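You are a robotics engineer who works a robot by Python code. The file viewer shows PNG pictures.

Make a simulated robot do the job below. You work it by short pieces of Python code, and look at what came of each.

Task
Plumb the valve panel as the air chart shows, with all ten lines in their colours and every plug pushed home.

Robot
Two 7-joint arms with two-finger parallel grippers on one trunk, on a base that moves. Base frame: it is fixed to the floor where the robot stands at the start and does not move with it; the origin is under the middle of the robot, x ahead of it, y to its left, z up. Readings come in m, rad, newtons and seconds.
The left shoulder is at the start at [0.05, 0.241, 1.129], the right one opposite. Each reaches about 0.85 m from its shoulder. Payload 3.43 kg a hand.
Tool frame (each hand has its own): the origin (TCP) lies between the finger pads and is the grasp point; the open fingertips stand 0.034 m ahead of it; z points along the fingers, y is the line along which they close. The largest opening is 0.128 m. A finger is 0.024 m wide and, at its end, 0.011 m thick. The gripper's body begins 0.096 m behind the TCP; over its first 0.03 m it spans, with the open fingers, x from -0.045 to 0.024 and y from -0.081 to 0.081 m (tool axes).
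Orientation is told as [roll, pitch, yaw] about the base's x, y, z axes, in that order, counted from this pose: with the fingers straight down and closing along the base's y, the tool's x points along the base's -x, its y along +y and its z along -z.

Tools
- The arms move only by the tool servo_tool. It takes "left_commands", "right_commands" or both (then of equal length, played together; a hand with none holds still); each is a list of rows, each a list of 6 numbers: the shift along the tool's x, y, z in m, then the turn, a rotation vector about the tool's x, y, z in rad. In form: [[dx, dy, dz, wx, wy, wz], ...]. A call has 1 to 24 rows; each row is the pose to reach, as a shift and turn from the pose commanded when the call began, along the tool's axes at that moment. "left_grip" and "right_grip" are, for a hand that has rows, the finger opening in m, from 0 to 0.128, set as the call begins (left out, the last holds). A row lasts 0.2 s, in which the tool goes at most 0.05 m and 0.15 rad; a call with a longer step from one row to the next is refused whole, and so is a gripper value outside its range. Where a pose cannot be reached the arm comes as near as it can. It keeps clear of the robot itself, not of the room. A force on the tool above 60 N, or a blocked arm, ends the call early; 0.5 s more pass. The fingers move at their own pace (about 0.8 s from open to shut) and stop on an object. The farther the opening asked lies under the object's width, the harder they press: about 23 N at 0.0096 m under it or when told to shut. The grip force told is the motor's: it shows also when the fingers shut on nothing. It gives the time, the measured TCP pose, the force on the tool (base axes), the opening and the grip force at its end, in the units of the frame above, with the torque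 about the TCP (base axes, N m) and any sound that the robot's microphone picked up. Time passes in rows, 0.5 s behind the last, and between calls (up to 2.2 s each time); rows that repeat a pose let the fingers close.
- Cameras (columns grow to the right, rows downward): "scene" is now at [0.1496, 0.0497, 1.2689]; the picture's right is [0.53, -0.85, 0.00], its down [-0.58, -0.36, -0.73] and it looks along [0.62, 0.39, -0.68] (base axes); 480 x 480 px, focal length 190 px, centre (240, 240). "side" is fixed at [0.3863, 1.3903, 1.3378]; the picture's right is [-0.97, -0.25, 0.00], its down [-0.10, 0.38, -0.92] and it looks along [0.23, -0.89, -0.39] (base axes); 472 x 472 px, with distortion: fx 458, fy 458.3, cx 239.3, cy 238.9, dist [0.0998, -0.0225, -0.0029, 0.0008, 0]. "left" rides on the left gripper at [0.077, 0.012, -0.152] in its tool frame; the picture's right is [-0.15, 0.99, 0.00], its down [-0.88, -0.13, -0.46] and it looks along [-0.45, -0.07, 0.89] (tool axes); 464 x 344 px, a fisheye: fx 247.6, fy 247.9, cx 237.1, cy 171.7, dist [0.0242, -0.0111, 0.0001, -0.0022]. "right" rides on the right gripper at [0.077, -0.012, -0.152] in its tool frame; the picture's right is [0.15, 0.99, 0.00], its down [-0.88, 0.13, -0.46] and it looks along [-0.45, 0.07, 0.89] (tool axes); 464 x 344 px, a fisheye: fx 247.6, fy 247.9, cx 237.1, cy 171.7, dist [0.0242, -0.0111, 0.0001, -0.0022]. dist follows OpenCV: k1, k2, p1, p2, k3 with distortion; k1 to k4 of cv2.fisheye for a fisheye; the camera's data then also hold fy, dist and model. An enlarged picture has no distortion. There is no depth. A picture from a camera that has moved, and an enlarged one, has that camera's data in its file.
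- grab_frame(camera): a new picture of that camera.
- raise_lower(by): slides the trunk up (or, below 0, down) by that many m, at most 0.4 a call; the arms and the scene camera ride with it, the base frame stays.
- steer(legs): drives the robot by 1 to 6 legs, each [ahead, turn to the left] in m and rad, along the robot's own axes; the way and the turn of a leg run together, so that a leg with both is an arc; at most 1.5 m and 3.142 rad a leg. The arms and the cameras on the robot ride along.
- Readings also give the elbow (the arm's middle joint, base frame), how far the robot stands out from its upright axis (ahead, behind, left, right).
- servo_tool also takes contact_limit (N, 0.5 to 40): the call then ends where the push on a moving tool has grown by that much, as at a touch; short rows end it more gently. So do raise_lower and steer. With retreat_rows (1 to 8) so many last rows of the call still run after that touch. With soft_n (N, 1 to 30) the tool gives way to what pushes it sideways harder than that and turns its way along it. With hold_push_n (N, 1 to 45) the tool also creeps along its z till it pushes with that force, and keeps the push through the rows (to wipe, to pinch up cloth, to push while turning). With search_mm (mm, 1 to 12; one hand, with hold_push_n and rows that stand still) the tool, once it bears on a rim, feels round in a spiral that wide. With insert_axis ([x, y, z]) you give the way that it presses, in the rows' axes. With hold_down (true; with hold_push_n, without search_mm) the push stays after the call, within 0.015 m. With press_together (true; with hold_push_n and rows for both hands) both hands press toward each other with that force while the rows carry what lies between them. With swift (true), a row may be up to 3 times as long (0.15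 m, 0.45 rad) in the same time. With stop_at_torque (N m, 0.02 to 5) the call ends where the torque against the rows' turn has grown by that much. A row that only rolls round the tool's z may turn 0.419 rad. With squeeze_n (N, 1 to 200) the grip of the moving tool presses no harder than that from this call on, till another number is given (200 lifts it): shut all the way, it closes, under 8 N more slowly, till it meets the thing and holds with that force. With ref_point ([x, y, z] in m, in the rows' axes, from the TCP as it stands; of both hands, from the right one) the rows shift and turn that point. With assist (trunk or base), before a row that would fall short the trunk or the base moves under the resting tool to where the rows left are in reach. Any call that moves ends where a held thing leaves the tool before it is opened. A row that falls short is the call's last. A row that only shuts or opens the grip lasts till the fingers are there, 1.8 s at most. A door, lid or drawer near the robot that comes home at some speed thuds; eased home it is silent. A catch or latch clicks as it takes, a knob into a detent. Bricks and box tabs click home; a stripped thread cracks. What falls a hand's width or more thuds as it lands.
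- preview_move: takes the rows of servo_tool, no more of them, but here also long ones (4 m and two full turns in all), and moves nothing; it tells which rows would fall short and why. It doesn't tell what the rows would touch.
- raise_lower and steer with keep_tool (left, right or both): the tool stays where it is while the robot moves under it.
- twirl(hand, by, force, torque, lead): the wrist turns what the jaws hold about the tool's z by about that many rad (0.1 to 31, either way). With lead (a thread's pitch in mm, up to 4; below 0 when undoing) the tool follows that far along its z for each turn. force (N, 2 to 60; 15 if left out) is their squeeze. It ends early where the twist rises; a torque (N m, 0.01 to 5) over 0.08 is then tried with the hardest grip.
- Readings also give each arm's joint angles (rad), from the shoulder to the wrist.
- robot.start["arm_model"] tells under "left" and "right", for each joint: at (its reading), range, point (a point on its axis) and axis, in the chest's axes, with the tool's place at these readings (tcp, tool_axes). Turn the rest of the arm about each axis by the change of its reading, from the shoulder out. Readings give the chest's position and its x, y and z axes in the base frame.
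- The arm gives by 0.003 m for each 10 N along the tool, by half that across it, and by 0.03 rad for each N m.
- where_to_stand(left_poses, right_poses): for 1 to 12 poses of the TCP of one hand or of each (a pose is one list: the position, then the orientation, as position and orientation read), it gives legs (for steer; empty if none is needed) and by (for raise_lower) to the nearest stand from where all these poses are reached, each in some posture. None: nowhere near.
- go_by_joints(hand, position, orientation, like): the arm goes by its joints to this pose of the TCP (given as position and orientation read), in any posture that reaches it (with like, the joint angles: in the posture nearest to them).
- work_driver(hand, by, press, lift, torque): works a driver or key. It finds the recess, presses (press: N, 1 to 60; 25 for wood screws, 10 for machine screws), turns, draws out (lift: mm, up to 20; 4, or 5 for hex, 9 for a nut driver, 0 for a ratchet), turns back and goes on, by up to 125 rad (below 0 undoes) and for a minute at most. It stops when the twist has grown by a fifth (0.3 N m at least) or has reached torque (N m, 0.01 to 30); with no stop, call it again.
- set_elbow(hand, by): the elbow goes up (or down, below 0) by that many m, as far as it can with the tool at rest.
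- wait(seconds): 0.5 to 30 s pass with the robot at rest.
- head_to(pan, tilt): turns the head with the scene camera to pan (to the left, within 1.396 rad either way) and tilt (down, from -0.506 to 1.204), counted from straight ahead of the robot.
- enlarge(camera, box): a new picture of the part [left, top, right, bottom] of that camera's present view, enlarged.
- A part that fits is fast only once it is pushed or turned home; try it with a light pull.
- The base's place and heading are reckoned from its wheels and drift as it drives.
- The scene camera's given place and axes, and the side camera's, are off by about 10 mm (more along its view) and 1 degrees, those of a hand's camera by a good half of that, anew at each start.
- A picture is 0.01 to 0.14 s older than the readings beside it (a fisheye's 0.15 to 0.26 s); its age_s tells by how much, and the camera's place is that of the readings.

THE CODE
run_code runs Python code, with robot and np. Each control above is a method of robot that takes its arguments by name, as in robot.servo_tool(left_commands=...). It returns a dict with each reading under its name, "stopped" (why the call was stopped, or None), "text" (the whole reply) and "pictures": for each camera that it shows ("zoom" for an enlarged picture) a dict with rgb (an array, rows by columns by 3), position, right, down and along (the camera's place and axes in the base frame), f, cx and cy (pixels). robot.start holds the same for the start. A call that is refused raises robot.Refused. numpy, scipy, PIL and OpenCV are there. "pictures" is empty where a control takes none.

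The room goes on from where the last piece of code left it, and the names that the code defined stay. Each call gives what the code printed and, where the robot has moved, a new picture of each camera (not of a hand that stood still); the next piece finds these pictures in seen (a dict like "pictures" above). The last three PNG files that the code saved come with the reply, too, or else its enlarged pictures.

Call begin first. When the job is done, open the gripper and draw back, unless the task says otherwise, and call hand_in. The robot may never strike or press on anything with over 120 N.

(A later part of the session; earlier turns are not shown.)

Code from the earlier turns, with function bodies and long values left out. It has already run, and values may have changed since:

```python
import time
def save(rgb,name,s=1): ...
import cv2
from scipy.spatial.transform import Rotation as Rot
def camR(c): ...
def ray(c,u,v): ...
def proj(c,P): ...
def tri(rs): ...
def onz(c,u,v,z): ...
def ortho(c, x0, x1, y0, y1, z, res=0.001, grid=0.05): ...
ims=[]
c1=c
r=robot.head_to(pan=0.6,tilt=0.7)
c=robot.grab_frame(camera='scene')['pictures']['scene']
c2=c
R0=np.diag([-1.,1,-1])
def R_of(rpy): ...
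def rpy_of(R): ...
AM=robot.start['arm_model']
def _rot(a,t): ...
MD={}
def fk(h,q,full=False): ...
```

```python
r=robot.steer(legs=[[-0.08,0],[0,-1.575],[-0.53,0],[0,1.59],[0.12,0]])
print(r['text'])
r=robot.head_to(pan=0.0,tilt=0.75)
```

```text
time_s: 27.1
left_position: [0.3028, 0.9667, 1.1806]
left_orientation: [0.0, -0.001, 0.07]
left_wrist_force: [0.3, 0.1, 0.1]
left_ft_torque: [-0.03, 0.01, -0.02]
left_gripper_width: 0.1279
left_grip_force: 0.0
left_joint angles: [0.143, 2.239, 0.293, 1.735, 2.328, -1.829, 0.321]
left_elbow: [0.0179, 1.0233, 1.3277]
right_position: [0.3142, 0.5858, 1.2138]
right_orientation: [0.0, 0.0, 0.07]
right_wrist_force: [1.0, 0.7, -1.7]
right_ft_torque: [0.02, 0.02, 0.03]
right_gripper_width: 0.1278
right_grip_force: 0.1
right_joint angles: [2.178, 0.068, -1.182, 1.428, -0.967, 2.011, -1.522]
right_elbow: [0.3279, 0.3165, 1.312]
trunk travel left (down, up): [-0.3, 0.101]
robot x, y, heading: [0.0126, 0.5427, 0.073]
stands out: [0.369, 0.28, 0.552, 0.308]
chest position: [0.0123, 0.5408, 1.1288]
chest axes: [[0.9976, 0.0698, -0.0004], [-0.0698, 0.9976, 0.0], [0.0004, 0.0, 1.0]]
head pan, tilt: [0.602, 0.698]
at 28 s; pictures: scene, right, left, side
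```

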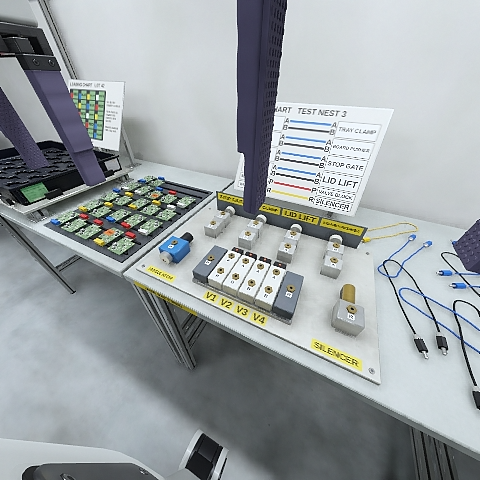

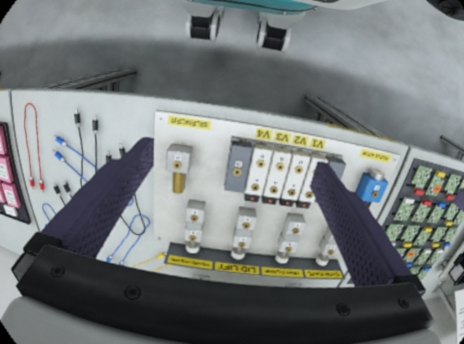

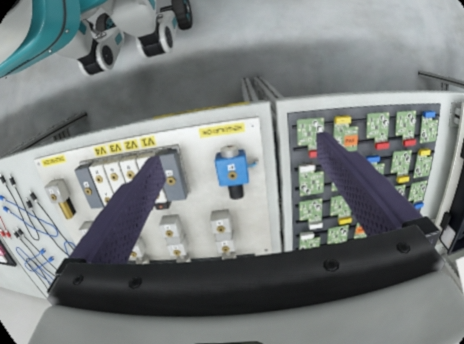

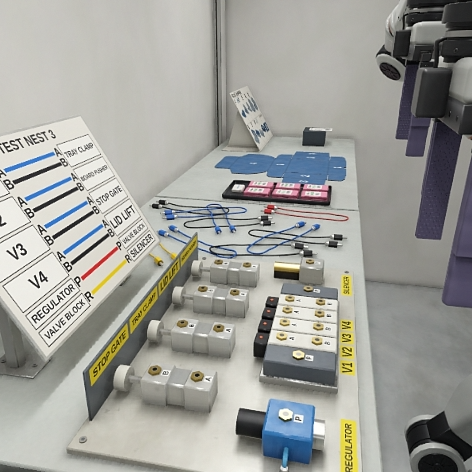

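```python
print(r['text'][-300:])
S=dict(r)
def upd(r):
    for k,v in r.items():
        if k not in ('pictures',): S[k]=v
    return r
def pose(h): return np.array(S[h+'_position']),R_of(S[h+'_orientation'])
def Q(h): return np.array(S[h+'_joint angles'])
def chest(): return np.array(S['chest position']),np.array(S['chest axes']).T
def brief(r,h=None):
    o=[]
    for k in ([h] if h else ['left','right']):
        o.append('%s p%s o%s F%s w%.4f g%.1f'%(k[0],np.array(r[k+'_position']),np.array(r[k+'_orientation']),r[k+'_wrist_force'],r[k+'_gripper_width'],r[k+'_grip_force']))
    known=set(robot.start.keys())
    ex=[l for l in r['text'].split('\n') if l.split(':')[0] not in known]
    print(' | '.join(o),'STOP:%s'%r['stopped'] if r['stopped'] else '',ex if ex else '')
def ik(h,p,R,q,ch=None,it=60,qpref=None):
    cp,cR=ch if ch is not None else chest()
    p=cR.T@(p-cp); R=cR.T@R; m=MD[h]; q=np.array(q,float)
    for k in range(it):
        pp,RR,A,Pn=fk(h,q,True)
        e=np.r_[p-pp,0.3*Rot.from_matrix(R@RR.T).as_rotvec()]
        J=np.vstack([np.cross(A,pp-Pn).T,0.3*A.T])
        Ji=J.T@np.linalg.inv(J@J.T+1e-4*np.eye(6))
        dq=Ji@e
        if qpref is not None and k<it-10: dq+=0.2*(np.eye(7)-Ji@J)@(qpref-q)
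        elif np.linalg.norm(e)<2e-4: break
        n=np.abs(dq).max()
        if n>0.4: dq*=0.4/n
        q=np.clip(q+dq,m['lo']+0.03,m['hi']-0.03)
    return q,np.linalg.norm(e)
def joints_w(h,q,ch=None):
    cp,cR=ch if ch is not None else chest()
    p,R,A,Pn=fk(h,q,True); return Pn@cR.T+cp
def margin(h,q): return float(np.min(np.minimum(q-MD[h]['lo'],MD[h]['hi']-q)))
def ik_all(h,p,R,n=30,ch=None,seed=0):
    rg=np.random.default_rng(seed); m=MD[h]; out=[]
    for i in range(n):
        q,e=ik(h,p,R,rg.uniform(m['lo'],m['hi']),ch)
        if e<1e-3: out.append(q)
    return sorted(out,key=lambda q:-margin(h,q))
def Rtool(zdir,xdir):
    z=np.array(zdir,float);z/=np.linalg.norm(z); x=np.array(xdir,float); x=x-z*(x@z); x/=np.linalg.norm(x)
    return np.array([x,np.cross(z,x),z]).T
def Rlean(az,tilt,cam='low'):
    # body leans toward azimuth az (deg) by tilt (deg) from vertical; camera on the lower or upper side
    a,t=np.radians(az),np.radians(tilt); u=np.array([np.cos(a),np.sin(a),0])
    return Rtool(-u*np.sin(t)-np.array([0,0,np.cos(t)]),(u*np.cos(t)-np.array([0,0,np.sin(t)]))*(1 if cam=='low' else -1))
r=upd(robot.steer(legs=[[0,-0.04],[0.07,0]])); brief(r); print(r['robot x, y, heading'],r['head pan, tilt'])
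r=upd(robot.head_to(pan=0.0,tilt=0.75)); print(r['head pan, tilt'],r['pictures'].keys())
c=robot.grab_frame(camera='scene')['pictures']['scene']; save(c['rgb'],'b.png',2)
```

```text
3126]
trunk travel left (down, up): [-0.3, 0.101]
robot x, y, heading: [0.0131, 0.5428, 0.073]
stands out: [0.368, 0.28, 0.552, 0.309]
chest position: [0.0125, 0.5408, 1.1289]
chest axes: [[0.9976, 0.0698, 0.0], [-0.0698, 0.9976, 0.0], [0.0, 0.0, 1.0]]
head pan, tilt: [0.459, 0.712]
cut short: leg 1
l p[0.3893 0.9559 1.1805] o[ 0.001 -0.001  0.032] F[0.5, -0.3, -1.0] w0.1279 g0.1 | r p[0.3854 0.5742 1.2135] o[0.    0.001 0.03 ] F[0.3, 0.2, -0.5] w0.1278 g0.2  
[0.0845, 0.5421, 0.028] [0.459, 0.714]
[0.459, 0.712] dict_keys([])
at 31 s; pictures: scene, right, left, side, b.png
```

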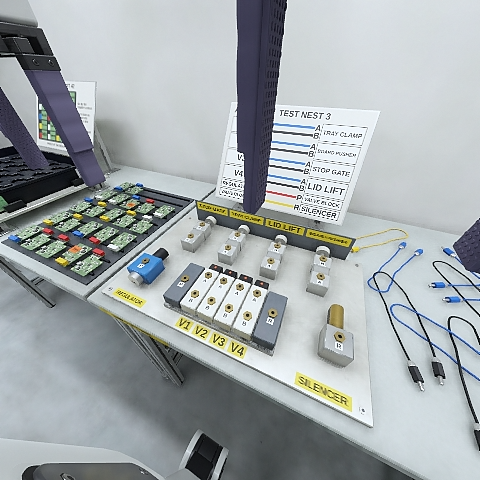

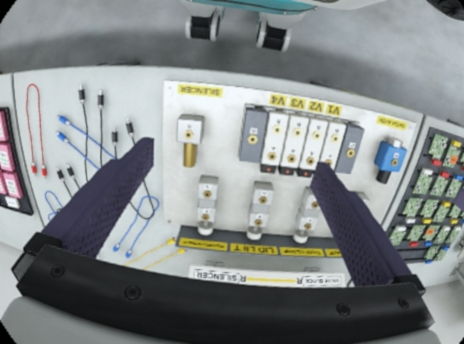

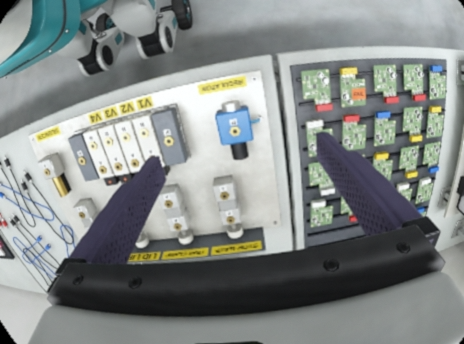

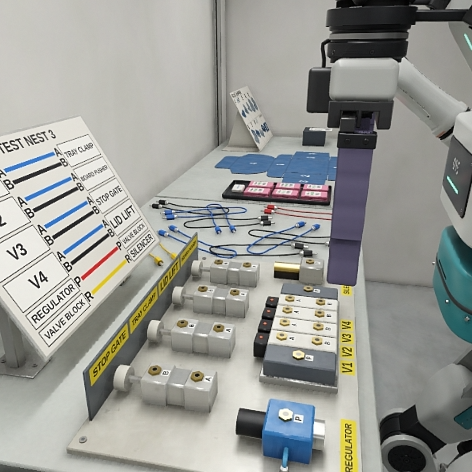

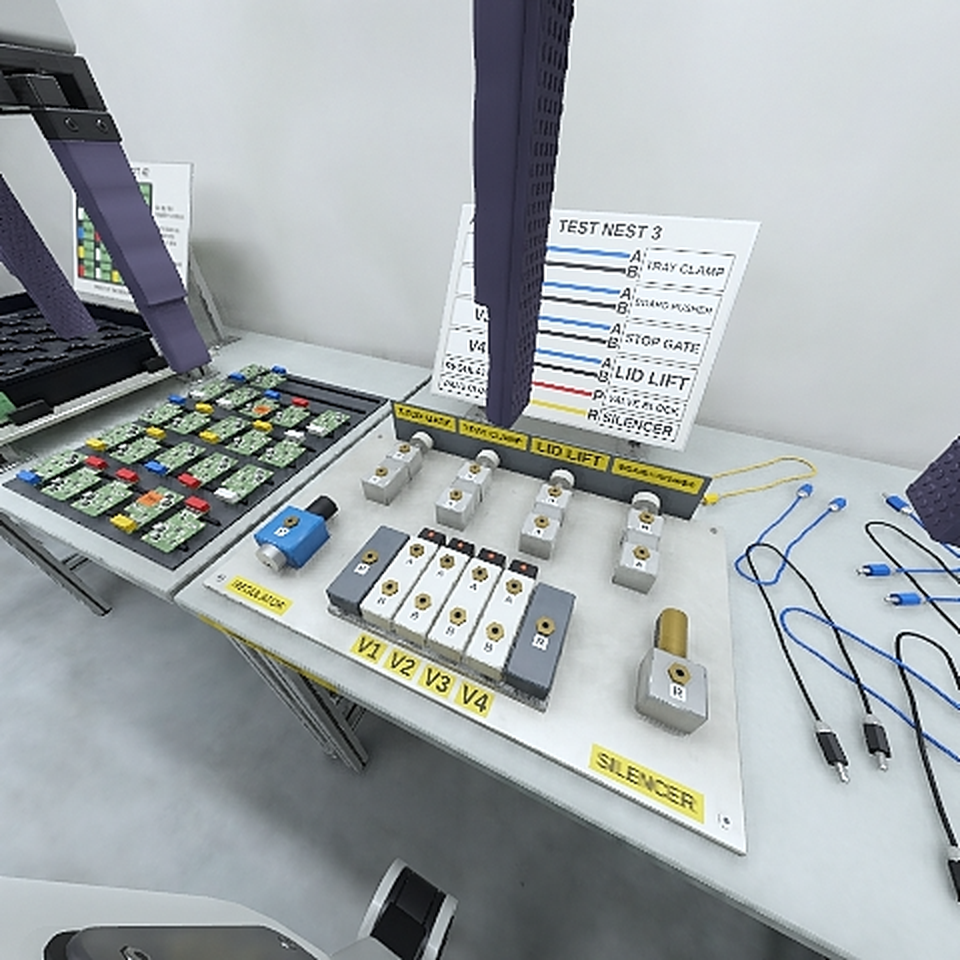

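```python
from scipy.spatial.transform import Slerp
def rows_to(h,p1,R1,n):
    p0,R0_=pose(h); rv=Rot.from_matrix(R0_.T@R1).as_rotvec(); d=R0_.T@(p1-p0)
    return [list(map(float,np.r_[d,rv]*(i+1)/n)) for i in range(n)]
def nrows(h,p1,R1,v,w):
    p0,R0_=pose(h); return max(1,int(np.ceil(max(np.linalg.norm(p1-p0)/v,np.linalg.norm(Rot.from_matrix(R0_.T@R1).as_rotvec())/w))))
def move(L=None,Rr=None,v=0.03,w=0.12,gl=None,gr=None,hold=0,quiet=True,**kw):
    T={}
    for h,t in (('left',L),('right',Rr)):
        if t is not None:
            p0,R0_=pose(h); T[h]=(p0 if t[0] is None else np.array(t[0],float),R0_ if t[1] is None else t[1])
    while True:
        n=max(nrows(h,*T[h],v,w) for h in T); a=dict(kw)
        last=n+hold<=24
        for h in T:
            rows=rows_to(h,*T[h],n)
            a[h+'_commands']=rows+[rows[-1]]*hold if last else rows[:min(24,n-1)]
        if gl is not None: a['left_grip']=gl
        if gr is not None: a['right_grip']=gr
        r=upd(robot.servo_tool(**a))
        if last or r['stopped']: break
        if max(nrows(h,*T[h],v,w) for h in T)>=n: print('no progress'); break
    errs={h:(np.linalg.norm(pose(h)[0]-T[h][0]),np.linalg.norm(Rot.from_matrix(pose(h)[1].T@T[h][1]).as_rotvec())) for h in T}
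    r['err']=max(max(e[0],e[1]*0.1) for e in errs.values())
    if not quiet or r['stopped'] or r['err']>0.004:
        brief(r,list(T)[0] if len(T)==1 else None); print('  err',{h:np.round(e,4) for h,e in errs.items()})
    return r
def mv(h,p=None,R=None,g=None,**kw):
    return move(L=(p,R),gl=g,**kw) if h=='left' else move(Rr=(p,R),gr=g,**kw)
def prev(h,p,R):
    return robot.preview_move(**{h+'_commands':rows_to(h,np.array(p,float),R,8)})['text']
print(prev('right',[0.5,0.25,1.2],R0))
r=mv('right',[0.5,0.25,1.2],R0,quiet=False); print(Q('right'),S['right_elbow'])
r=upd(robot.head_to(pan=0.0,tilt=0.75)); print(r['head pan, tilt'],r['text'][-100:])
```

```text
every row is in reach
r p[0.5041 0.2488 1.2006] o[ 0.001 -0.002 -0.002] F[-0.4, -0.2, 0.1] w0.1278 g0.0  ["right joints allow a turn about the tool's z of: [5.585, -0.524]"]
  err {'right': array([0.0043, 0.003 ])}
[ 2.529  0.827 -1.953  1.473 -0.97   1.976 -2.463] [0.284, 0.0909, 1.3085]
[0.0, 0.752]  axes: [[0.9996, 0.0291, 0.0], [-0.0291, 0.9996, 0.0], [0.0, 0.0, 1.0]]
head pan, tilt: [0.0, 0.752]
at 35 s; pictures: scene, right, side
```

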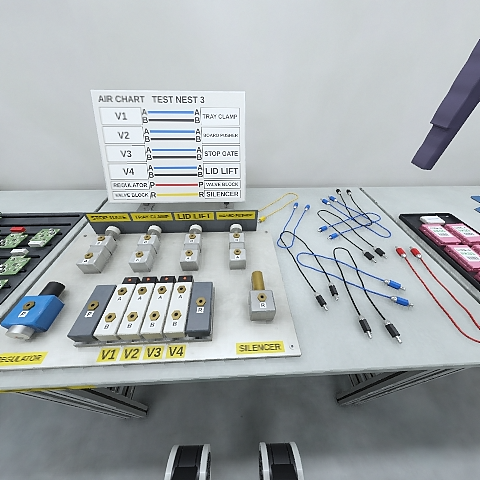

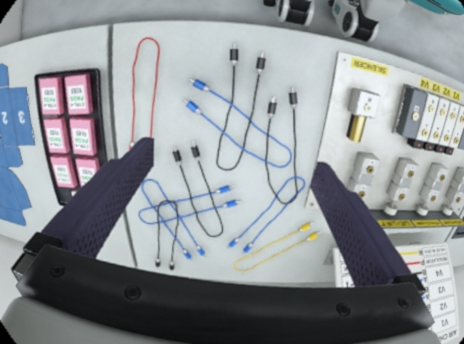

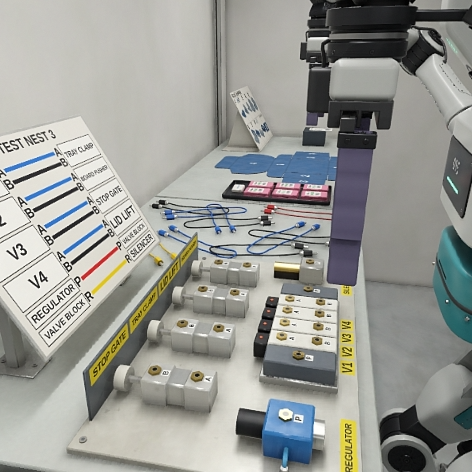

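```python
r=mv('right',[0.5,0.25,1.2],R0,quiet=False)
cs=robot.grab_frame(camera='scene')['pictures']['scene']
rough={'regP':(28,305),'P':(92,303),'R':(201,301),'silR':(262,297),'V1A':(122,291),'V2A':(142,290),'V3A':(162,289),'V4A':(182,289),'V1B':(111,317),'V2B':(132,316),'V3B':(154,316),'V4B':(177,315),'stopA':(89,253),'stopB':(101,237),'trayA':(140,253),'trayB':(148,237),'lidA':(190,251),'lidB':(193,236),'bpA':(238,250),'bpB':(237,235)}
P0={k:onz(cs,*v,0.915) for k,v in rough.items()}
for k in P0: print(k,P0[k])
q=Q('left')
for az in (90,110,130):
  for cam in ('low','up'):
    print(az,cam)
    for k in ('silR','bpB','V4B','regP','stopB'):
        R=Rlean(az,38,cam); p=P0[k]+[0,0,0.025]-R[:,2]*0.024
        qq,e=ik('left',p,R,q,qpref=None)
        print('  ',k,np.round(qq,2),round(e,4),'elbow',joints_w('left',qq)[3])
```

```text
r p[0.4993 0.2512 1.2006] o[-0.003 -0.004  0.005] F[0.6, -0.7, -0.4] w0.1278 g0.1  ["right joints allow a turn about the tool's z of: [5.585, -0.524]"]
  err {'right': array([0.0015, 0.0071])}
regP [0.4242 0.9754 0.915 ]
P [0.4321 0.8504 0.915 ]
R [0.4427 0.632  0.915 ]
silR [0.4553 0.5078 0.915 ]
V1A [0.4609 0.8033 0.915 ]
V2A [0.4645 0.7619 0.915 ]
V3A [0.4682 0.7202 0.915 ]
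V4A [0.4694 0.6776 0.915 ]
V1B [0.4048 0.7971 0.915 ]
V2B [0.4079 0.7581 0.915 ]
V3B [0.4091 0.7161 0.915 ]
V4B [0.4123 0.6728 0.915 ]
stopA [0.5668 0.9399 0.915 ]
stopB [0.6273 0.9435 0.915 ]
trayA [0.5706 0.8105 0.915 ]
trayB [0.631  0.8133 0.915 ]
lidA [0.5811 0.6852 0.915 ]
lidB [0.6387 0.6895 0.915 ]
bpA [0.5882 0.5622 0.915 ]
bpB [0.6464 0.5671 0.915 ]
90 low
   silR [-1.12  2.54  1.14  2.06  2.06 -0.61 -0.38] 0.0234 elbow [0.3645 0.954  1.2369]
   bpB [-1.12  2.54  1.01  1.29  2.65 -0.93 -1.18] 0.1299 elbow [0.3649 0.955  1.2345]
   V4B [-0.66  2.1   0.58  2.29  2.38 -0.71 -0.97] 0.0 elbow [0.2339 1.0504 1.2509]
   regP [ 0.14  1.22  0.29  1.57  1.91 -1.98 -1.41] 0.0002 elbow [0.1519 1.0789 1.0307]
   stopB [-1.12  2.37  0.68  0.66  2.83 -1.61 -1.93] 0.0702 elbow [0.3362 0.998  1.2159]
90 up
   silR [-1.12  2.54  1.13  2.06  2.07 -0.6   2.76] 0.0226 elbow [0.3646 0.9541 1.2367]
   bpB [-1.12  2.54  1.01  1.29  2.65 -0.93  1.96] 0.1299 elbow [0.3649 0.955  1.2345]
   V4B [-0.47  2.35  0.29  2.29  2.83 -0.56  1.76] 0.0001 elbow [0.2379 1.0043 1.3198]
   regP [-0.05  1.94 -0.29  1.57  2.63 -1.4   1.26] 0.0001 elbow [0.143  1.0775 1.2338]
   stopB [-1.12  2.37  0.68  0.66  2.83 -1.61  1.22] 0.0701 elbow [0.3362 0.998  1.2159]
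110 low
   silR [-1.12  2.54  1.19  2.24  1.45 -0.63  0.52] 0.0209 elbow [0.3644 0.9537 1.2377]
   bpB [-1.12  2.54  1.04  1.54  2.31 -0.66 -0.58] 0.0738 elbow [0.3648 0.9548 1.2349]
   V4B [-0.46  2.08  0.41  2.48  1.99 -0.5  -0.31] 0.002 elbow [0.2059 1.0541 1.2637]
   regP [-0.03  1.02  0.66  1.77  1.76 -1.98 -1.06] 0.0002 elbow [0.1299 1.0561 0.9771]
   stopB [-1.06  2.14  0.71  1.09  2.7  -1.25 -1.52] 0.0 elbow [0.282  1.044  1.2038]
110 up
   silR [-0.62  2.54  0.63  2.28  2.81 -0.    2.54] 0.1466 elbow [0.2865 0.957  1.3331]
   bpB [-1.12  2.54  1.04  1.54  2.31 -0.66  2.56] 0.0738 elbow [0.3648 0.9548 1.2349]
   V4B [-0.31  2.43  0.15  2.48  2.83 -0.24  2.06] 0.002 elbow [0.211  0.9882 1.3491]
   regP [ 0.37  2.   -0.71  1.77  2.64 -1.15  1.51] 0.0001 elbow [0.0908 1.0718 1.2441]
   stopB [-0.99  2.2   0.53  1.09  2.83 -1.22  1.55] 0.0002 elbow [0.2873 1.0355 1.2199]
130 low
   silR [-0.39  2.54  0.56  2.47  2.83  0.31 -0.3 ] 0.2224 elbow [0.2361 0.9565 1.3645]
   bpB [-1.12  2.54  1.08  1.73  1.7  -0.61  0.3 ] 0.0586 elbow [0.3647 0.9544 1.2358]
   V4B [-0.31  2.17  0.32  2.48  1.34 -0.46  0.69] 0.1152 elbow [0.1918 1.0406 1.2941]
   regP [-0.07  0.85  0.84  1.98  1.59 -1.98 -0.74] 0.0001 elbow [0.1186 1.0272 0.9344]
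   stopB [-0.84  1.99  0.59  1.43  2.48 -0.93 -1.06] 0.0 elbow [0.2304 1.0675 1.2079]
130 up
   silR [-0.39  2.54  0.56  2.47  2.83  0.31  2.84] 0.2224 elbow [0.236  0.9565 1.3645]
   bpB [-0.84  2.54  0.59  1.79  2.38 -0.21  2.97] 0.1368 elbow [0.3278 0.9587 1.2909]
   V4B [-0.17  2.54  0.07  2.48  2.83  0.08  2.44] 0.1259 elbow [0.1834 0.9624 1.3782]
   regP [ 0.57  2.13 -0.93  1.98  2.64 -0.87  1.78] 0.0 elbow [0.0482 1.0546 1.2629]
   stopB [-0.68  2.16  0.24  1.43  2.83 -0.84  1.86] 0.0001 elbow [0.2449 1.0444 1.2536]
at 35 s; pictures: scene, right, side
```

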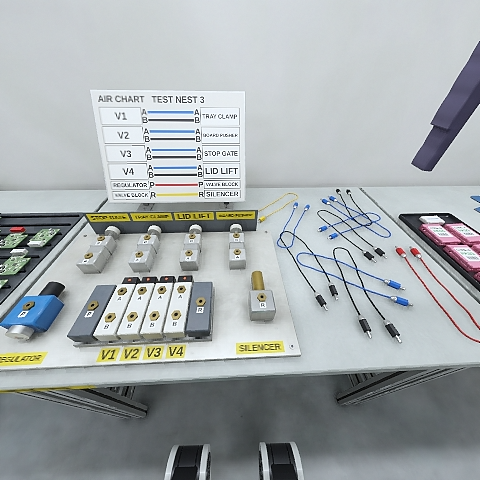

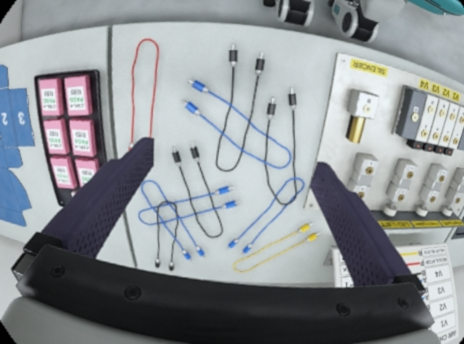

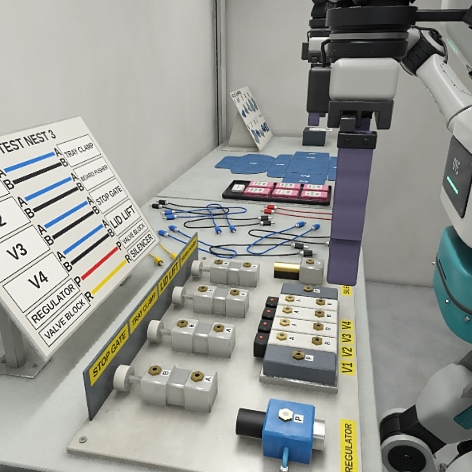

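```python
t0=time.time()
for az in (100,125):
    print(az)
    for k in ('silR','bpB','V4B','regP','stopB'):
        R=Rlean(az,38,'low'); p=P0[k]+[0,0,0.025]-R[:,2]*0.024
        sol=ik_all('left',p,R,25)
        sol=[s for s in sol if joints_w('left',s)[3][2]>1.08]
        print(' ',k)
        for qq in sol[:4]: print('     ',np.round(qq,2),round(margin('left',qq),2),'elbow',joints_w('left',qq)[3])
print(time.time()-t0)
```

```text
100
  silR
      [ 2.48  0.22 -2.5   2.16  0.23  0.18  1.83] 0.07 elbow [0.3248 0.8485 1.3602]
      [ 2.49  0.21 -2.51  2.16 -2.83 -0.18 -1.38] 0.03 elbow [0.3236 0.8456 1.3621]
      [ 2.49  0.21 -2.51  2.16 -2.83 -0.18 -1.38] 0.03 elbow [0.3236 0.8456 1.3621]
      [ 2.49  0.21 -2.51  2.16 -2.83 -0.18 -1.38] 0.03 elbow [0.3236 0.8456 1.3621]
  bpB
      [ 1.42  0.5  -1.28  1.38  1.77 -1.2  -0.62] 0.8 elbow [0.4014 0.9261 1.0929]
      [ 2.15  0.25 -2.54  1.38  0.01  0.71  1.82] 0.03 elbow [0.3872 0.8595 1.2818]
  V4B
      [-0.74  1.96  0.71  2.39  2.07 -0.72 -0.56] 0.13 elbow [0.217  1.0699 1.2154]
      [-0.97  1.89  0.99  2.39  1.98 -0.82 -0.49] 0.13 elbow [0.2176 1.0775 1.1833]
      [-0.72  1.96  0.7   2.39 -1.07  0.72  2.58] 0.13 elbow [0.2168 1.0694 1.2172]
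      [-1.03  1.88  1.04  2.39  1.96 -0.84 -0.48] 0.13 elbow [0.2178 1.0785 1.1777]
  regP
      [ 0.35  1.87 -0.58  1.67 -0.63  1.34  1.48] 0.67 elbow [0.1067 1.0847 1.2098]
      [-0.72  1.4   0.89  1.66  2.12 -1.65 -1.38] 0.36 elbow [0.103 1.093 1.093]
      [-0.59  1.38  0.8   1.67 -1.05  1.68  1.78] 0.33 elbow [0.1047 1.0919 1.0841]
      [-0.58  1.38  0.79  1.66  2.09 -1.68 -1.36] 0.33 elbow [0.105  1.0918 1.0835]
  stopB
      [ 1.98  0.29  2.4   0.88 -2.03 -1.66 -2.31] 0.17 elbow [0.3989 0.8947 1.232 ]
      [-1.05  2.37  0.34  0.88 -0.04  1.39  1.27] 0.1 elbow [0.3269 1.0028 1.2255]
      [ 2.02  0.86 -2.54  0.88 -0.27  1.41  1.37] 0.03 elbow [0.317  1.0185 1.2068]
      [ 2.02  0.34  2.54  0.88 -2.17 -1.6  -2.27] 0.03 elbow [0.3897 0.9082 1.2405]
125
  silR
      [ 2.58  0.11 -2.42  2.33  0.62 -0.22  1.98] 0.15 elbow [0.3032 0.8113 1.3838]
      [ 2.63  0.05 -2.45  2.33 -2.82  0.18 -0.83] 0.04 elbow [0.2922 0.7945 1.3921]
      [ 2.63  0.05 -2.46  2.33 -2.83  0.18 -0.82] 0.03 elbow [0.2919 0.794  1.3924]
  bpB
  V4B
  regP
      [ 0.41  2.15 -0.85  1.92 -0.37  0.9   1.6 ] 0.41 elbow [0.0691 1.0512 1.2792]
      [ 2.38  0.22  2.06  1.92 -2.01 -1.42 -2.76] 0.24 elbow [0.337 0.877 1.339]
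      [ 2.79  0.48  2.26  1.92 -2.43 -1.04 -2.46] 0.18 elbow [0.2268 0.9457 1.3759]
      [-1.12  1.21  1.31  1.92  2.03 -1.4  -0.97] 0.03 elbow [0.0389 1.08   1.0853]
  stopB
      [ 1.9   1.23 -1.97  1.35 -0.88  1.12  2.1 ] 0.59 elbow [0.2352 1.0748 1.161 ]
      [-0.96  1.98  0.75  1.35  2.46 -1.03 -1.15] 0.19 elbow [0.2391 1.0674 1.1955]
      [ 2.17  0.17  2.38  1.35 -1.89 -1.35 -2.2 ] 0.18 elbow [0.3826 0.8598 1.2892]
      [-0.7   2.4  -0.04  1.35  0.19  0.92  1.47] 0.17 elbow [0.2825 1.001  1.2899]
10.030595302581787
at 35 s; pictures: none, as the robot has not moved
```

```python
def Ry(t): return _rot([0,1,0],t)
def Rz(t): return _rot([0,0,1],t)
def Rx(t): return _rot([1,0,0],t)
_q4=np.linspace(0.1,2.6,600); _e=np.array([0.02,0,-0.31]); _f=np.array([-0.02,0,-0.30])
_d=np.array([np.linalg.norm(_e+Ry(-t)@_f) for t in _q4]); _i=np.argmax(_d); _q4=_q4[_i:]; _d=_d[_i:]
def wrap(a): return (a+np.pi)%(2*np.pi)-np.pi
def aik(h,p,R,ch=None,n=72):
    cp,cR=ch if ch is not None else chest(); s=1 if h=='left' else -1
    p=cR.T@(np.array(p)-cp); R=cR.T@R
    Sh=np.array([0.05,0.2411*s,0]); W=p-0.236*R[:,2]; d=W-Sh; D=np.linalg.norm(d)
    if D>_d[0] or D<_d[-1]: return np.zeros((0,7)),np.zeros((0,3))
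    q4=np.interp(-D,-_d,_q4); w=_e+Ry(-q4)@_f; u=d/D
    ax=np.cross(w/D,u); Ra=Rot.from_rotvec(ax/np.linalg.norm(ax)*np.arccos(np.clip(w@u/D,-1,1)))
    Ru=Rot.from_rotvec(np.linspace(0,2*np.pi,n,endpoint=False)[:,None]*u)*Ra
    E=Ru.apply(_e)+Sh
    a=Ru.as_euler('YXZ'); a2=np.c_[a[:,0]+np.pi,np.pi-a[:,1],a[:,2]+np.pi]
    Rw=(Ru*Rot.from_matrix(Ry(-q4))).inv()*Rot.from_matrix(R@R0)
    b=Rw.as_euler('ZYZ'); b2=np.c_[b[:,0]+np.pi,-b[:,1],b[:,2]+np.pi]
    out=[];EE=[]
    for A in (a,a2):
        for B in (b,b2):
            out.append(wrap(np.c_[-A[:,0],s*A[:,1],s*A[:,2],np.full(n,q4),s*B[:,0],-B[:,1],s*B[:,2]])); EE.append(E)
    out=np.vstack(out);EE=np.vstack(EE)@cR.T+cp
    mg=np.minimum(out-MD[h]['lo'],MD[h]['hi']-out).min(1); o=np.argsort(-mg); o=o[mg[o]>0.0]
    return out[o],EE[o]
import warnings; warnings.filterwarnings('ignore')
qs,E=aik('left',*pose('left')); print(qs[np.argmin(np.abs(qs-Q('left')).sum(1))],Q('left'))
qs,E=aik('right',*pose('right')); print(qs[np.argmin(np.abs(qs-Q('right')).sum(1))],Q('right'))
cp,cR=chest()
for dz in (0,0.1):
  for az in (60,80,100,120,140):
    s=''
    for k in ('silR','bpB','R','V4B','lidB','V1B','regP','stopB'):
        R=Rlean(az,38,'low'); p=P0[k]+[0,0,0.025]-R[:,2]*0.024
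        qs,E=aik('left',p,R,(cp+[0,0,dz],cR))
        ok=(E[:,2]>1.03)&(E[:,1]>cp[1]+0.2)&(qs[:,0]>0.5)&(qs[:,2]<0.5)
        s+=' %s %.2f'%(k,margin('left',qs[ok][0]) if ok.any() else -1)
    print(dz,az,s)
```

```text
[ 0.1583  2.2639  0.259   1.7376  2.346  -1.8075  0.3021] [ 0.143  2.239  0.293  1.733  2.328 -1.829  0.321]
[ 2.4994  0.8417 -1.8942  1.4972 -0.9887  1.9968 -2.4358] [ 2.534  0.833 -1.948  1.496 -0.967  1.977 -2.454]
0 60  silR 0.81 bpB 0.38 R 0.65 V4B 0.53 lidB 0.35 V1B 0.52 regP 0.17 stopB -1.00
0 80  silR 0.57 bpB 0.76 R 0.44 V4B 0.33 lidB 0.66 V1B 0.46 regP 0.28 stopB -1.00
0 100  silR 0.36 bpB 0.92 R 0.22 V4B 0.13 lidB 0.80 V1B 0.28 regP 0.59 stopB 0.52
0 120  silR 0.21 bpB 0.88 R 0.04 V4B -1.00 lidB 0.82 V1B 0.08 regP 0.64 stopB 0.77
0 140  silR 0.16 bpB 0.73 R -1.00 V4B -1.00 lidB 0.62 V1B -1.00 regP 0.43 stopB 0.93
0.1 60  silR 0.85 bpB 0.18 R 0.69 V4B 0.57 lidB 0.43 V1B 0.66 regP 0.37 stopB -1.00
0.1 80  silR 0.60 bpB 0.74 R 0.48 V4B 0.37 lidB 0.75 V1B 0.50 regP 0.48 stopB -1.00
0.1 100  silR 0.40 bpB 0.91 R 0.27 V4B 0.17 lidB 0.91 V1B 0.32 regP 0.76 stopB 0.64
0.1 120  silR 0.25 bpB 0.92 R 0.09 V4B -1.00 lidB 0.86 V1B 0.13 regP 0.68 stopB 0.91
0.1 140  silR 0.20 bpB 0.76 R -1.00 V4B -1.00 lidB 0.66 V1B -1.00 regP 0.47 stopB 0.98
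at 35 s; pictures: none, as the robot has not moved
```

```python
r=upd(robot.raise_lower(by=0.08)); brief(r)
def best(h,p,R,near=None,ch=None,zmin=1.03):
    qs,E=aik(h,p,R,ch); cp,cR=ch if ch is not None else chest(); s=1 if h=='left' else -1
    ok=(E[:,2]>zmin)&(s*(E[:,1]-cp[1])>0.2)&(qs[:,0]>0.3)&(qs[:,2]<0.5)
    qs=qs[ok]
    if not len(qs): return None
    if near is None: return qs[0]
    mg=np.minimum(qs-MD[h]['lo'],MD[h]['hi']-qs).min(1)
    return qs[np.argmin(np.linalg.norm(qs-near,axis=1)-2*np.minimum(mg,0.5))]
for k,az in (('silR',80),('bpB',100),('V4B',80),('V1A',80),('regP',90),('stopB',120)):
    R=Rlean(az,38,'low'); p=P0[k]+[0,0,0.025]-R[:,2]*0.024
    qs,E=aik('left',p,R)
    ok=(E[:,2]>1.08)&(E[:,1]>0.75)&(qs[:,0]>0.5)&(qs[:,2]<0.5)
    print(k); 
    for sg in (1,-1):
        o=ok&(np.sign(qs[:,5])==sg)
        if o.any(): print('   ',qs[o][0],E[o][0],margin('left',qs[o][0]))
R=Rlean(90,38,'low'); p=np.array([0.48,0.8,1.15])
qs,E=aik('left',p,R); ok=(E[:,2]>1.08)&(E[:,1]>0.75)&(qs[:,0]>0.5)&(qs[:,2]<0.5)
for sg in (1,-1):
    o=ok&(np.sign(qs[:,5])==sg)
    if o.any(): print('   ',qs[o][0],E[o][0],margin('left',qs[o][0]))
```

```text
l p[0.3903 0.9555 1.2598] o[-0.001 -0.001  0.032] F[-0.7, 0.5, -0.5] w0.1279 g0.0 | r p[0.4979 0.2502 1.2794] o[0.    0.    0.005] F[-0.4, -0.7, -0.3] w0.1278 g0.1  
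silR
    [ 1.7283  0.5376 -1.9614  1.9285 -1.1317  0.6565  2.4705] [0.3965 0.936  1.2435] 0.5314563699398622
    [ 1.1499  0.5645 -1.2859  1.9285  1.5754 -1.1519 -0.5306] [0.3735 0.9421 1.1017] 0.5847505521033098
bpB
    [ 1.6438  0.4896 -1.8942  1.3626 -0.9482  0.7876  2.3003] [0.4056 0.9225 1.222 ] 0.6713903147399622
    [ 1.4616  0.5181 -1.6002  1.3626  1.9242 -0.9354 -0.738 ] [0.4007 0.9294 1.1767] 0.9195274249991829
V4B
    [ 1.2219  1.1606 -1.3976  2.1625 -1.2535  1.0777  2.2182] [0.2535 1.0655 1.1626] 0.3508184683917679
    [ 1.043   1.1399 -1.191   2.1625  1.8381 -1.1525 -0.8984] [0.2494 1.0628 1.1405] 0.3508184683917679
V1A
    [ 1.2143  1.3014 -1.3506  1.8167 -1.0383  1.3057  1.7554] [0.2151 1.0816 1.1765] 0.6965330707927335
    [ 1.2143  1.3014 -1.3506  1.8167  2.1033 -1.3057 -1.3862] [0.2151 1.0816 1.1765] 0.6965330707927335
regP
    [ 0.9338  1.5909 -1.1447  1.5519 -0.8869  1.4461  1.3879] [0.1328 1.0959 1.2073] 0.5610573257232847
    [ 0.9338  1.5909 -1.1447  1.5519  2.2547 -1.4461 -1.7537] [0.1328 1.0959 1.2073] 0.5610573257232845
stopB
    [ 1.4155  1.1949 -1.5567  1.2499 -0.9634  1.1263  1.9339] [0.2499 1.07   1.1876] 0.8808238960961923
    [ 1.154   1.1741 -1.1715  1.2499  2.0156 -1.2159 -1.1512] [0.2473 1.0677 1.1595] 0.7911945045945448
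    [ 2.2254  1.2436 -1.9457  1.8113 -0.7454  1.419   2.1078] [0.2163 1.0756 1.2734] 0.5881378070865981
    [ 2.016   1.2603 -1.6916  1.8113  2.3373 -1.4678 -0.9836] [0.2224 1.0773 1.2545] 0.5250660945521246
at 37 s; pictures: scene, right, left, side
```

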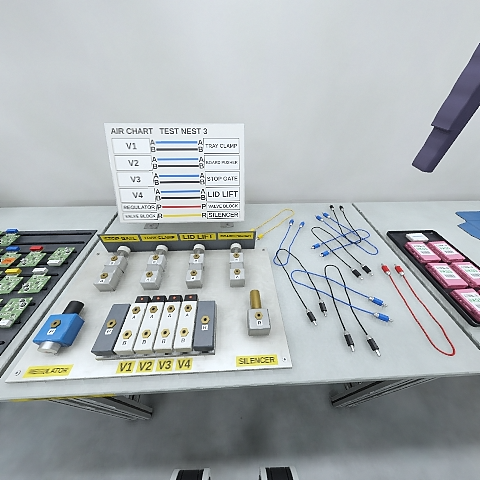

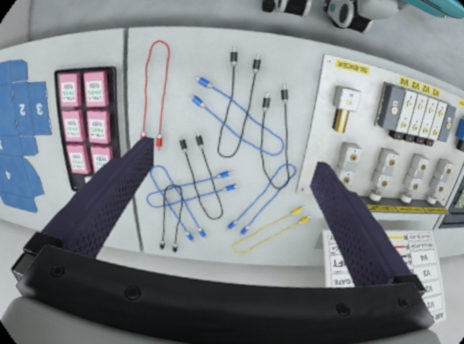

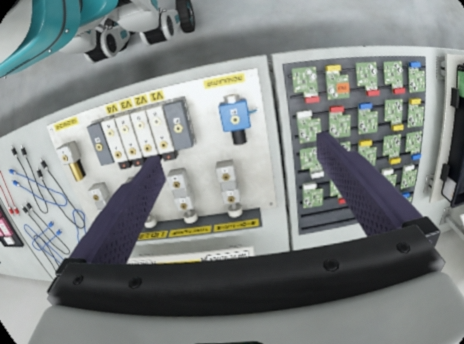

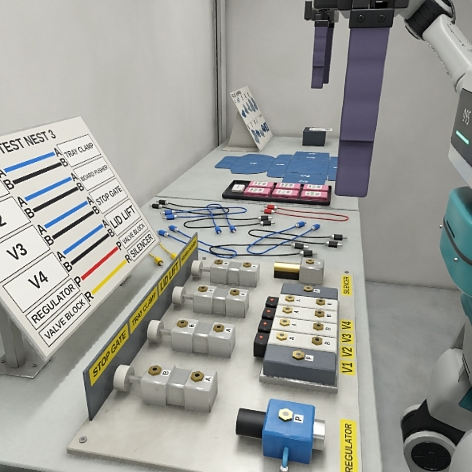

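```python
R=Rlean(90,38,'low'); p=np.array([0.48,0.85,1.2])
qs,E=aik('left',p,R); qq=qs[np.argmin(np.linalg.norm(qs-np.array([2.0,1.26,-1.69,1.81,2.34,-1.47,-0.98]),axis=1))]
print(qq)
r=upd(robot.go_by_joints(hand='left',position=list(map(float,p)),orientation=list(map(float,rpy_of(R))),like=list(map(float,qq)))); brief(r); print(Q('left'),S['chest position'])
r=mv('left',[0.5,0.75,1.08],R,quiet=False); print(Q('left'),S['chest position'],S['left_elbow'])
```

```text
[ 1.9891  1.2609 -1.5171  1.63    2.3511 -1.7008 -1.0096]
l p[0.4802 0.8494 1.2004] o[ 0.001 -0.662 -1.569] F[0.1, 0.8, -0.6] w0.1279 g0.1 | r p[0.4976 0.2502 1.2796] o[ 0.001 -0.002  0.005] F[-0.4, 0.0, 0.9] w0.1278 g0.2  
[ 1.819  1.258 -1.321  1.639  2.304 -1.724 -0.981] [0.0839, 0.5419, 1.214]
l p[0.4974 0.7501 1.0774] o[-0.002 -0.663 -1.568] F[-0.5, -0.1, 0.5] w0.1279 g0.1  ["left joints allow a turn about the tool's z of: [2.094, -4.014]"]
  err {'left': array([0.0037, 0.0022])}
[ 1.576  1.176 -1.424  1.885  2.138 -1.295 -0.92 ] [0.0845, 0.5424, 1.2175] [0.2527, 1.0677, 1.2203]
at 43 s; pictures: scene, left, side
```

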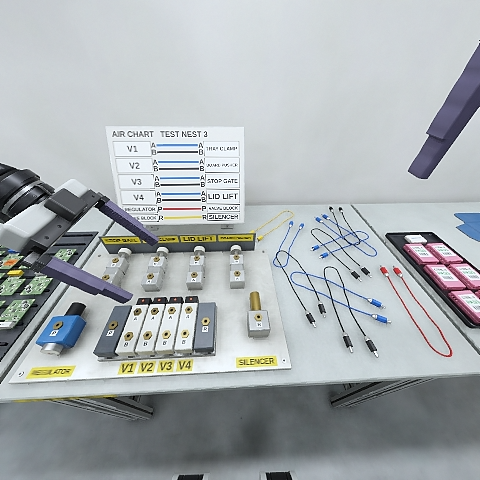

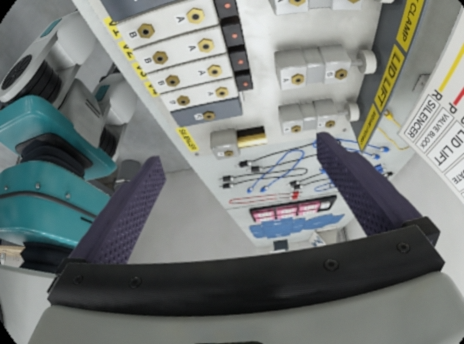

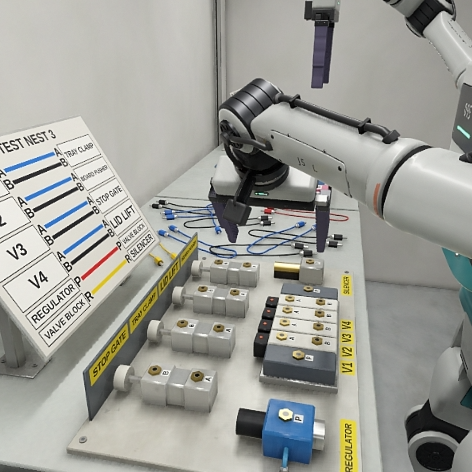

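```python
def zoom(cam,box):
    return robot.enlarge(camera=cam,box=[int(b) for b in box])['pictures']['zoom']
def grab(cam): return robot.grab_frame(camera=cam)['pictures'][cam]
VW=[]
def snapviews(h):
    r=upd(robot.wait(seconds=0.5))
    f=grab(h); z=zoom(h,[122,0,352,230])
    VW.append(dict(cam=h,full=f,z=z,pose=pose(h),q=Q(h)))
for p,az,t in [((0.5,0.82,1.0),90,30),((0.47,0.92,1.0),90,15),((0.56,0.9,1.02),120,25),((0.58,0.72,1.0),130,20),((0.46,0.7,1.0),80,25),((0.5,0.56,1.0),95,30),((0.52,0.6,1.08),150,10),((0.5,0.8,1.08),170,5),((0.45,0.75,1.03),60,10)]:
    R=Rlean(az,t)
    if best('left',np.array(p),R) is None: print('skip',p); continue
    r=mv('left',p,R); snapviews('left'); print(Q('left'))
ims=[v['z']['rgb'] for v in VW]; ims+=[ims[0]*0]*(9-len(ims))
save(np.vstack([np.hstack(ims[i:i+3]) for i in (0,3,6)]),'a.png')
```

```text
l p[0.5033 0.8162 1.0009] o[-0.002 -0.527 -1.579] F[0.3, 0.9, -0.3] w0.1279 g0.1  ["left joints allow a turn about the tool's z of: [1.92, -4.189]"]
  err {'left': array([0.0051, 0.01  ])}
[ 1.461  1.236 -1.475  1.819  1.993 -1.309 -1.087]
[ 1.491  1.408 -1.442  1.862  1.812 -1.51  -1.145]
[ 1.531  1.286 -1.484  1.691  1.845 -1.283 -0.705]
[ 1.559  0.855 -1.548  1.834  1.538 -1.241  0.08 ]
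[ 1.487  1.014 -1.475  2.056  1.843 -1.292 -0.77 ]
[ 1.475  0.639 -1.529  1.941  1.614 -1.07  -0.241]
[ 1.808  0.436 -1.546  1.829  1.672 -1.522  0.845]
[ 1.854  0.995 -1.58   1.983  1.747 -1.66   0.791]
[ 1.679  0.974 -1.541  2.059  1.833 -1.555 -1.023]
at 65 s; pictures: scene, left, side, a.png
```

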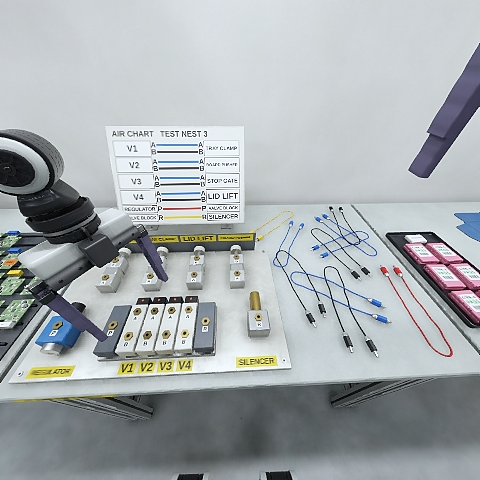

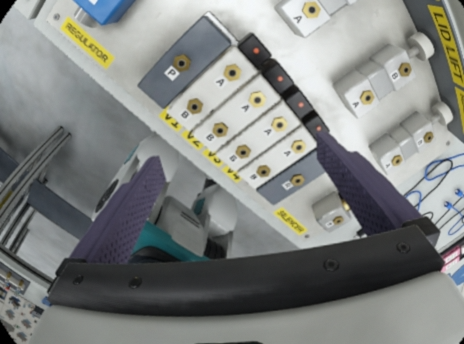

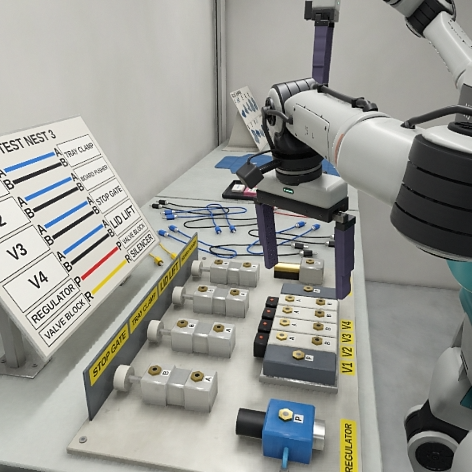

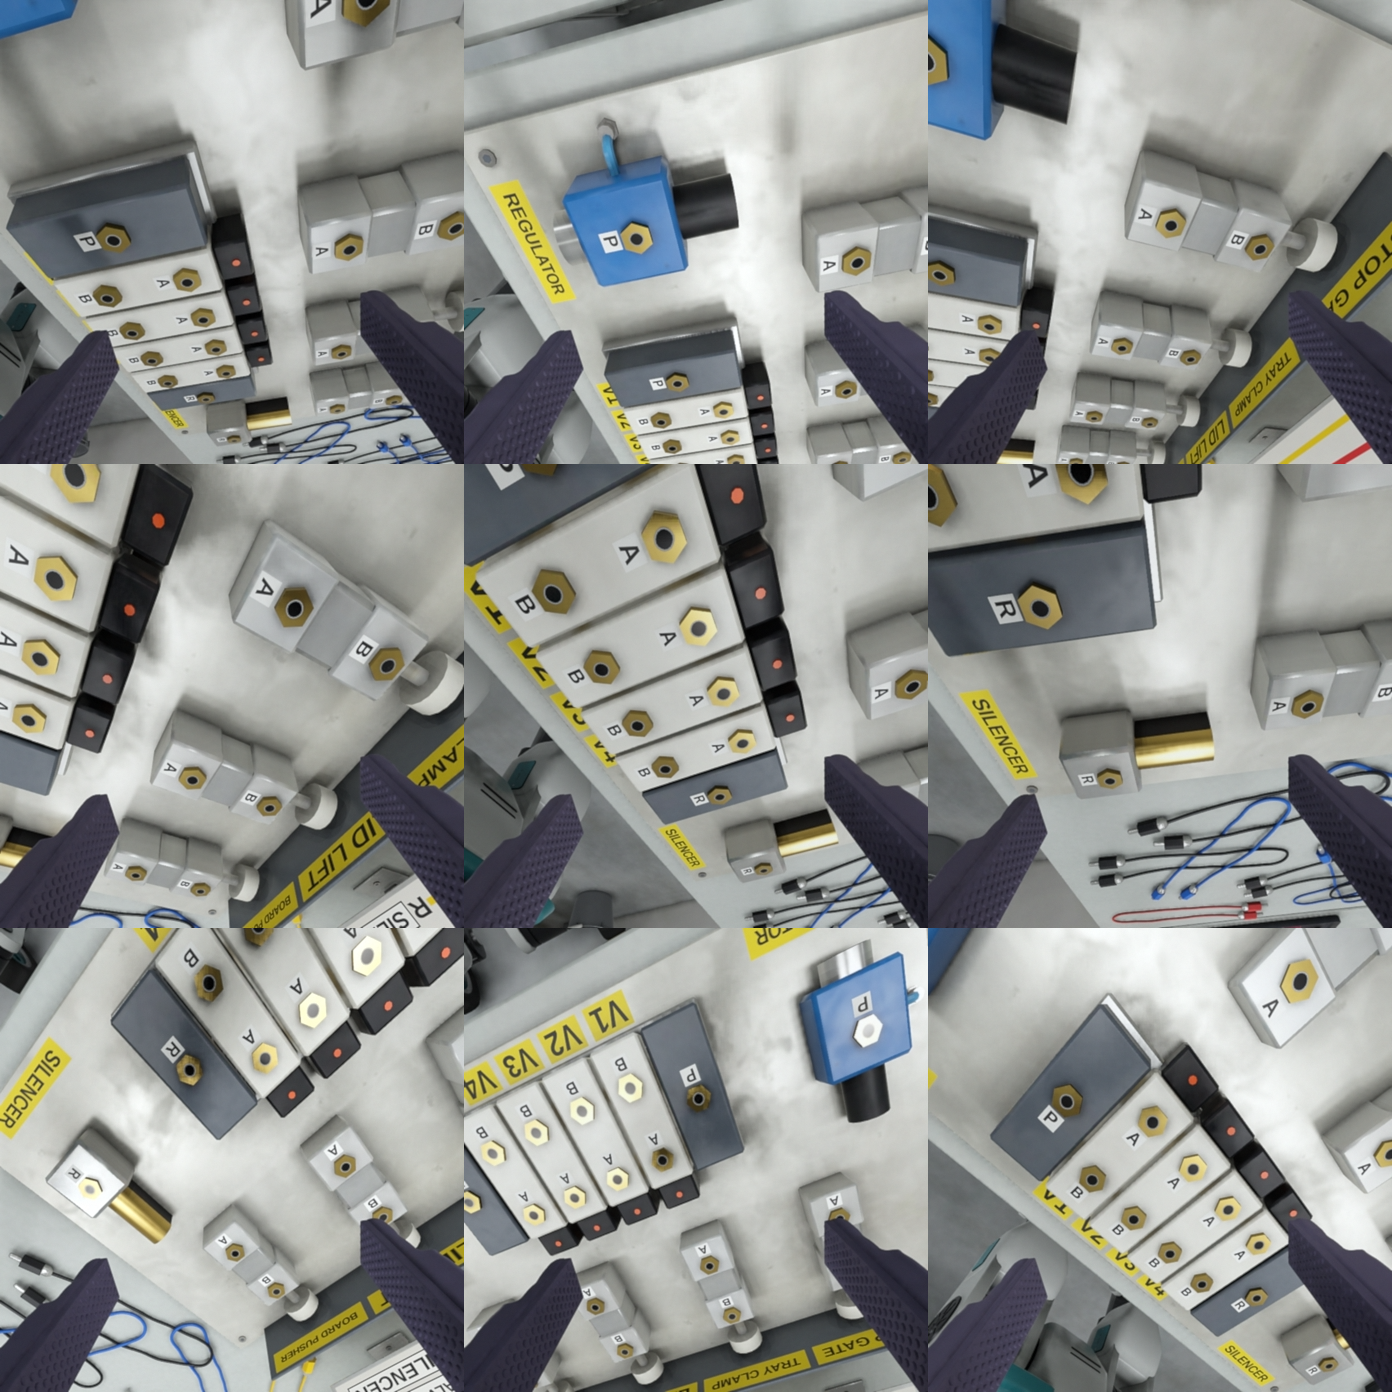

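```python
r=mv('left',[0.45,0.95,1.15],Rlean(90,30))
for p,az,t in [((0.5,0.5,1.05),200,10),((0.55,0.6,1.02),230,25),((0.5,0.66,1.02),250,25),((0.58,0.5,1.0),260,20),((0.48,0.52,1.0),240,30),((0.56,0.62,1.06),190,10)]:
    R=Rlean(az,t)
    b=best('right',np.array(p),R,near=Q('right')); print(b)
    if b is None: print('skip',p); continue
    r=mv('right',p,R); snapviews('right'); print(Q('right'))
r=mv('right',[0.5,0.25,1.2],R0)
SV=[]
for pan,tilt in [(0.0,0.75),(0.45,0.7),(-0.3,0.55),(0.2,0.4)]:
    r=upd(robot.head_to(pan=pan,tilt=tilt)); f=grab('scene')
    uv=proj(f,np.array(list(P0.values()))); lo=np.maximum(uv.min(0)-12,0); hi=np.minimum(uv.max(0)+12,480); mid=(lo[0]+hi[0])/2
    for b in ([lo[0],lo[1],mid+5,hi[1]],[mid-5,lo[1],hi[0],hi[1]]):
        VW.append(dict(cam='scene',full=f,z=zoom('scene',b)))
VW.append(dict(cam='side',full=grab('side'),z=zoom('side',[130,240,350,460])))
ims=[cv2.resize(v['z']['rgb'],(350,350),interpolation=cv2.INTER_AREA) for v in VW[9:]]; ims+=[ims[0]*0]*(16-len(ims))
save(np.vstack([np.hstack(ims[i:i+4]) for i in (0,4,8,12)]),'a.png')
```

```text
[ 2.1152  0.4111 -1.9618  1.9524 -1.3127  1.1824 -2.0295]
[ 2.136  0.403 -1.979  1.95  -1.295  1.169 -2.035]
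[ 1.9967  0.2611 -1.9991  1.8003 -1.5101  0.8387 -2.4451]
[ 1.951  0.279 -1.951  1.806 -1.557  0.885 -2.429]
[ 1.8811  0.1749 -1.8472  1.7612 -1.4712  0.8955 -2.7484]
[ 1.894  0.171 -1.861  1.763 -1.459  0.874 -2.751]
[ 1.6452  0.5682 -1.6592  1.6575  1.7322 -1.183  -0.3051]
r p[0.5318 0.5963 1.0143] o[-0.004 -0.4    1.288] F[0.0, 0.7, 0.3] w0.1278 g0.2  ['right hand out of reach, approached as far as the arm can: row 3 (row 3: joint 7 at its end (1 is at the shoulder); short by 0.004 m and 0.017 rad)', "right joints allow a turn about the tool's z of: [5.934, 0.0]"]
  err {'right': array([0.1086, 0.121 ])}
[ 1.599  0.38  -1.564  1.763 -1.597  1.187 -3.007]
[ 1.5302  0.7271 -1.5795  2.2328 -1.8821  1.1041 -2.589 ]
[ 1.546  0.73  -1.59   2.234 -1.869  1.094 -2.583]
[ 1.7838  0.03   -1.6015  1.3818 -1.5201  1.5248 -1.9343]
[ 1.726  0.037 -1.534  1.398 -1.595  1.578 -1.93 ]
at 88 s; pictures: scene, right, left, side, a.png
```

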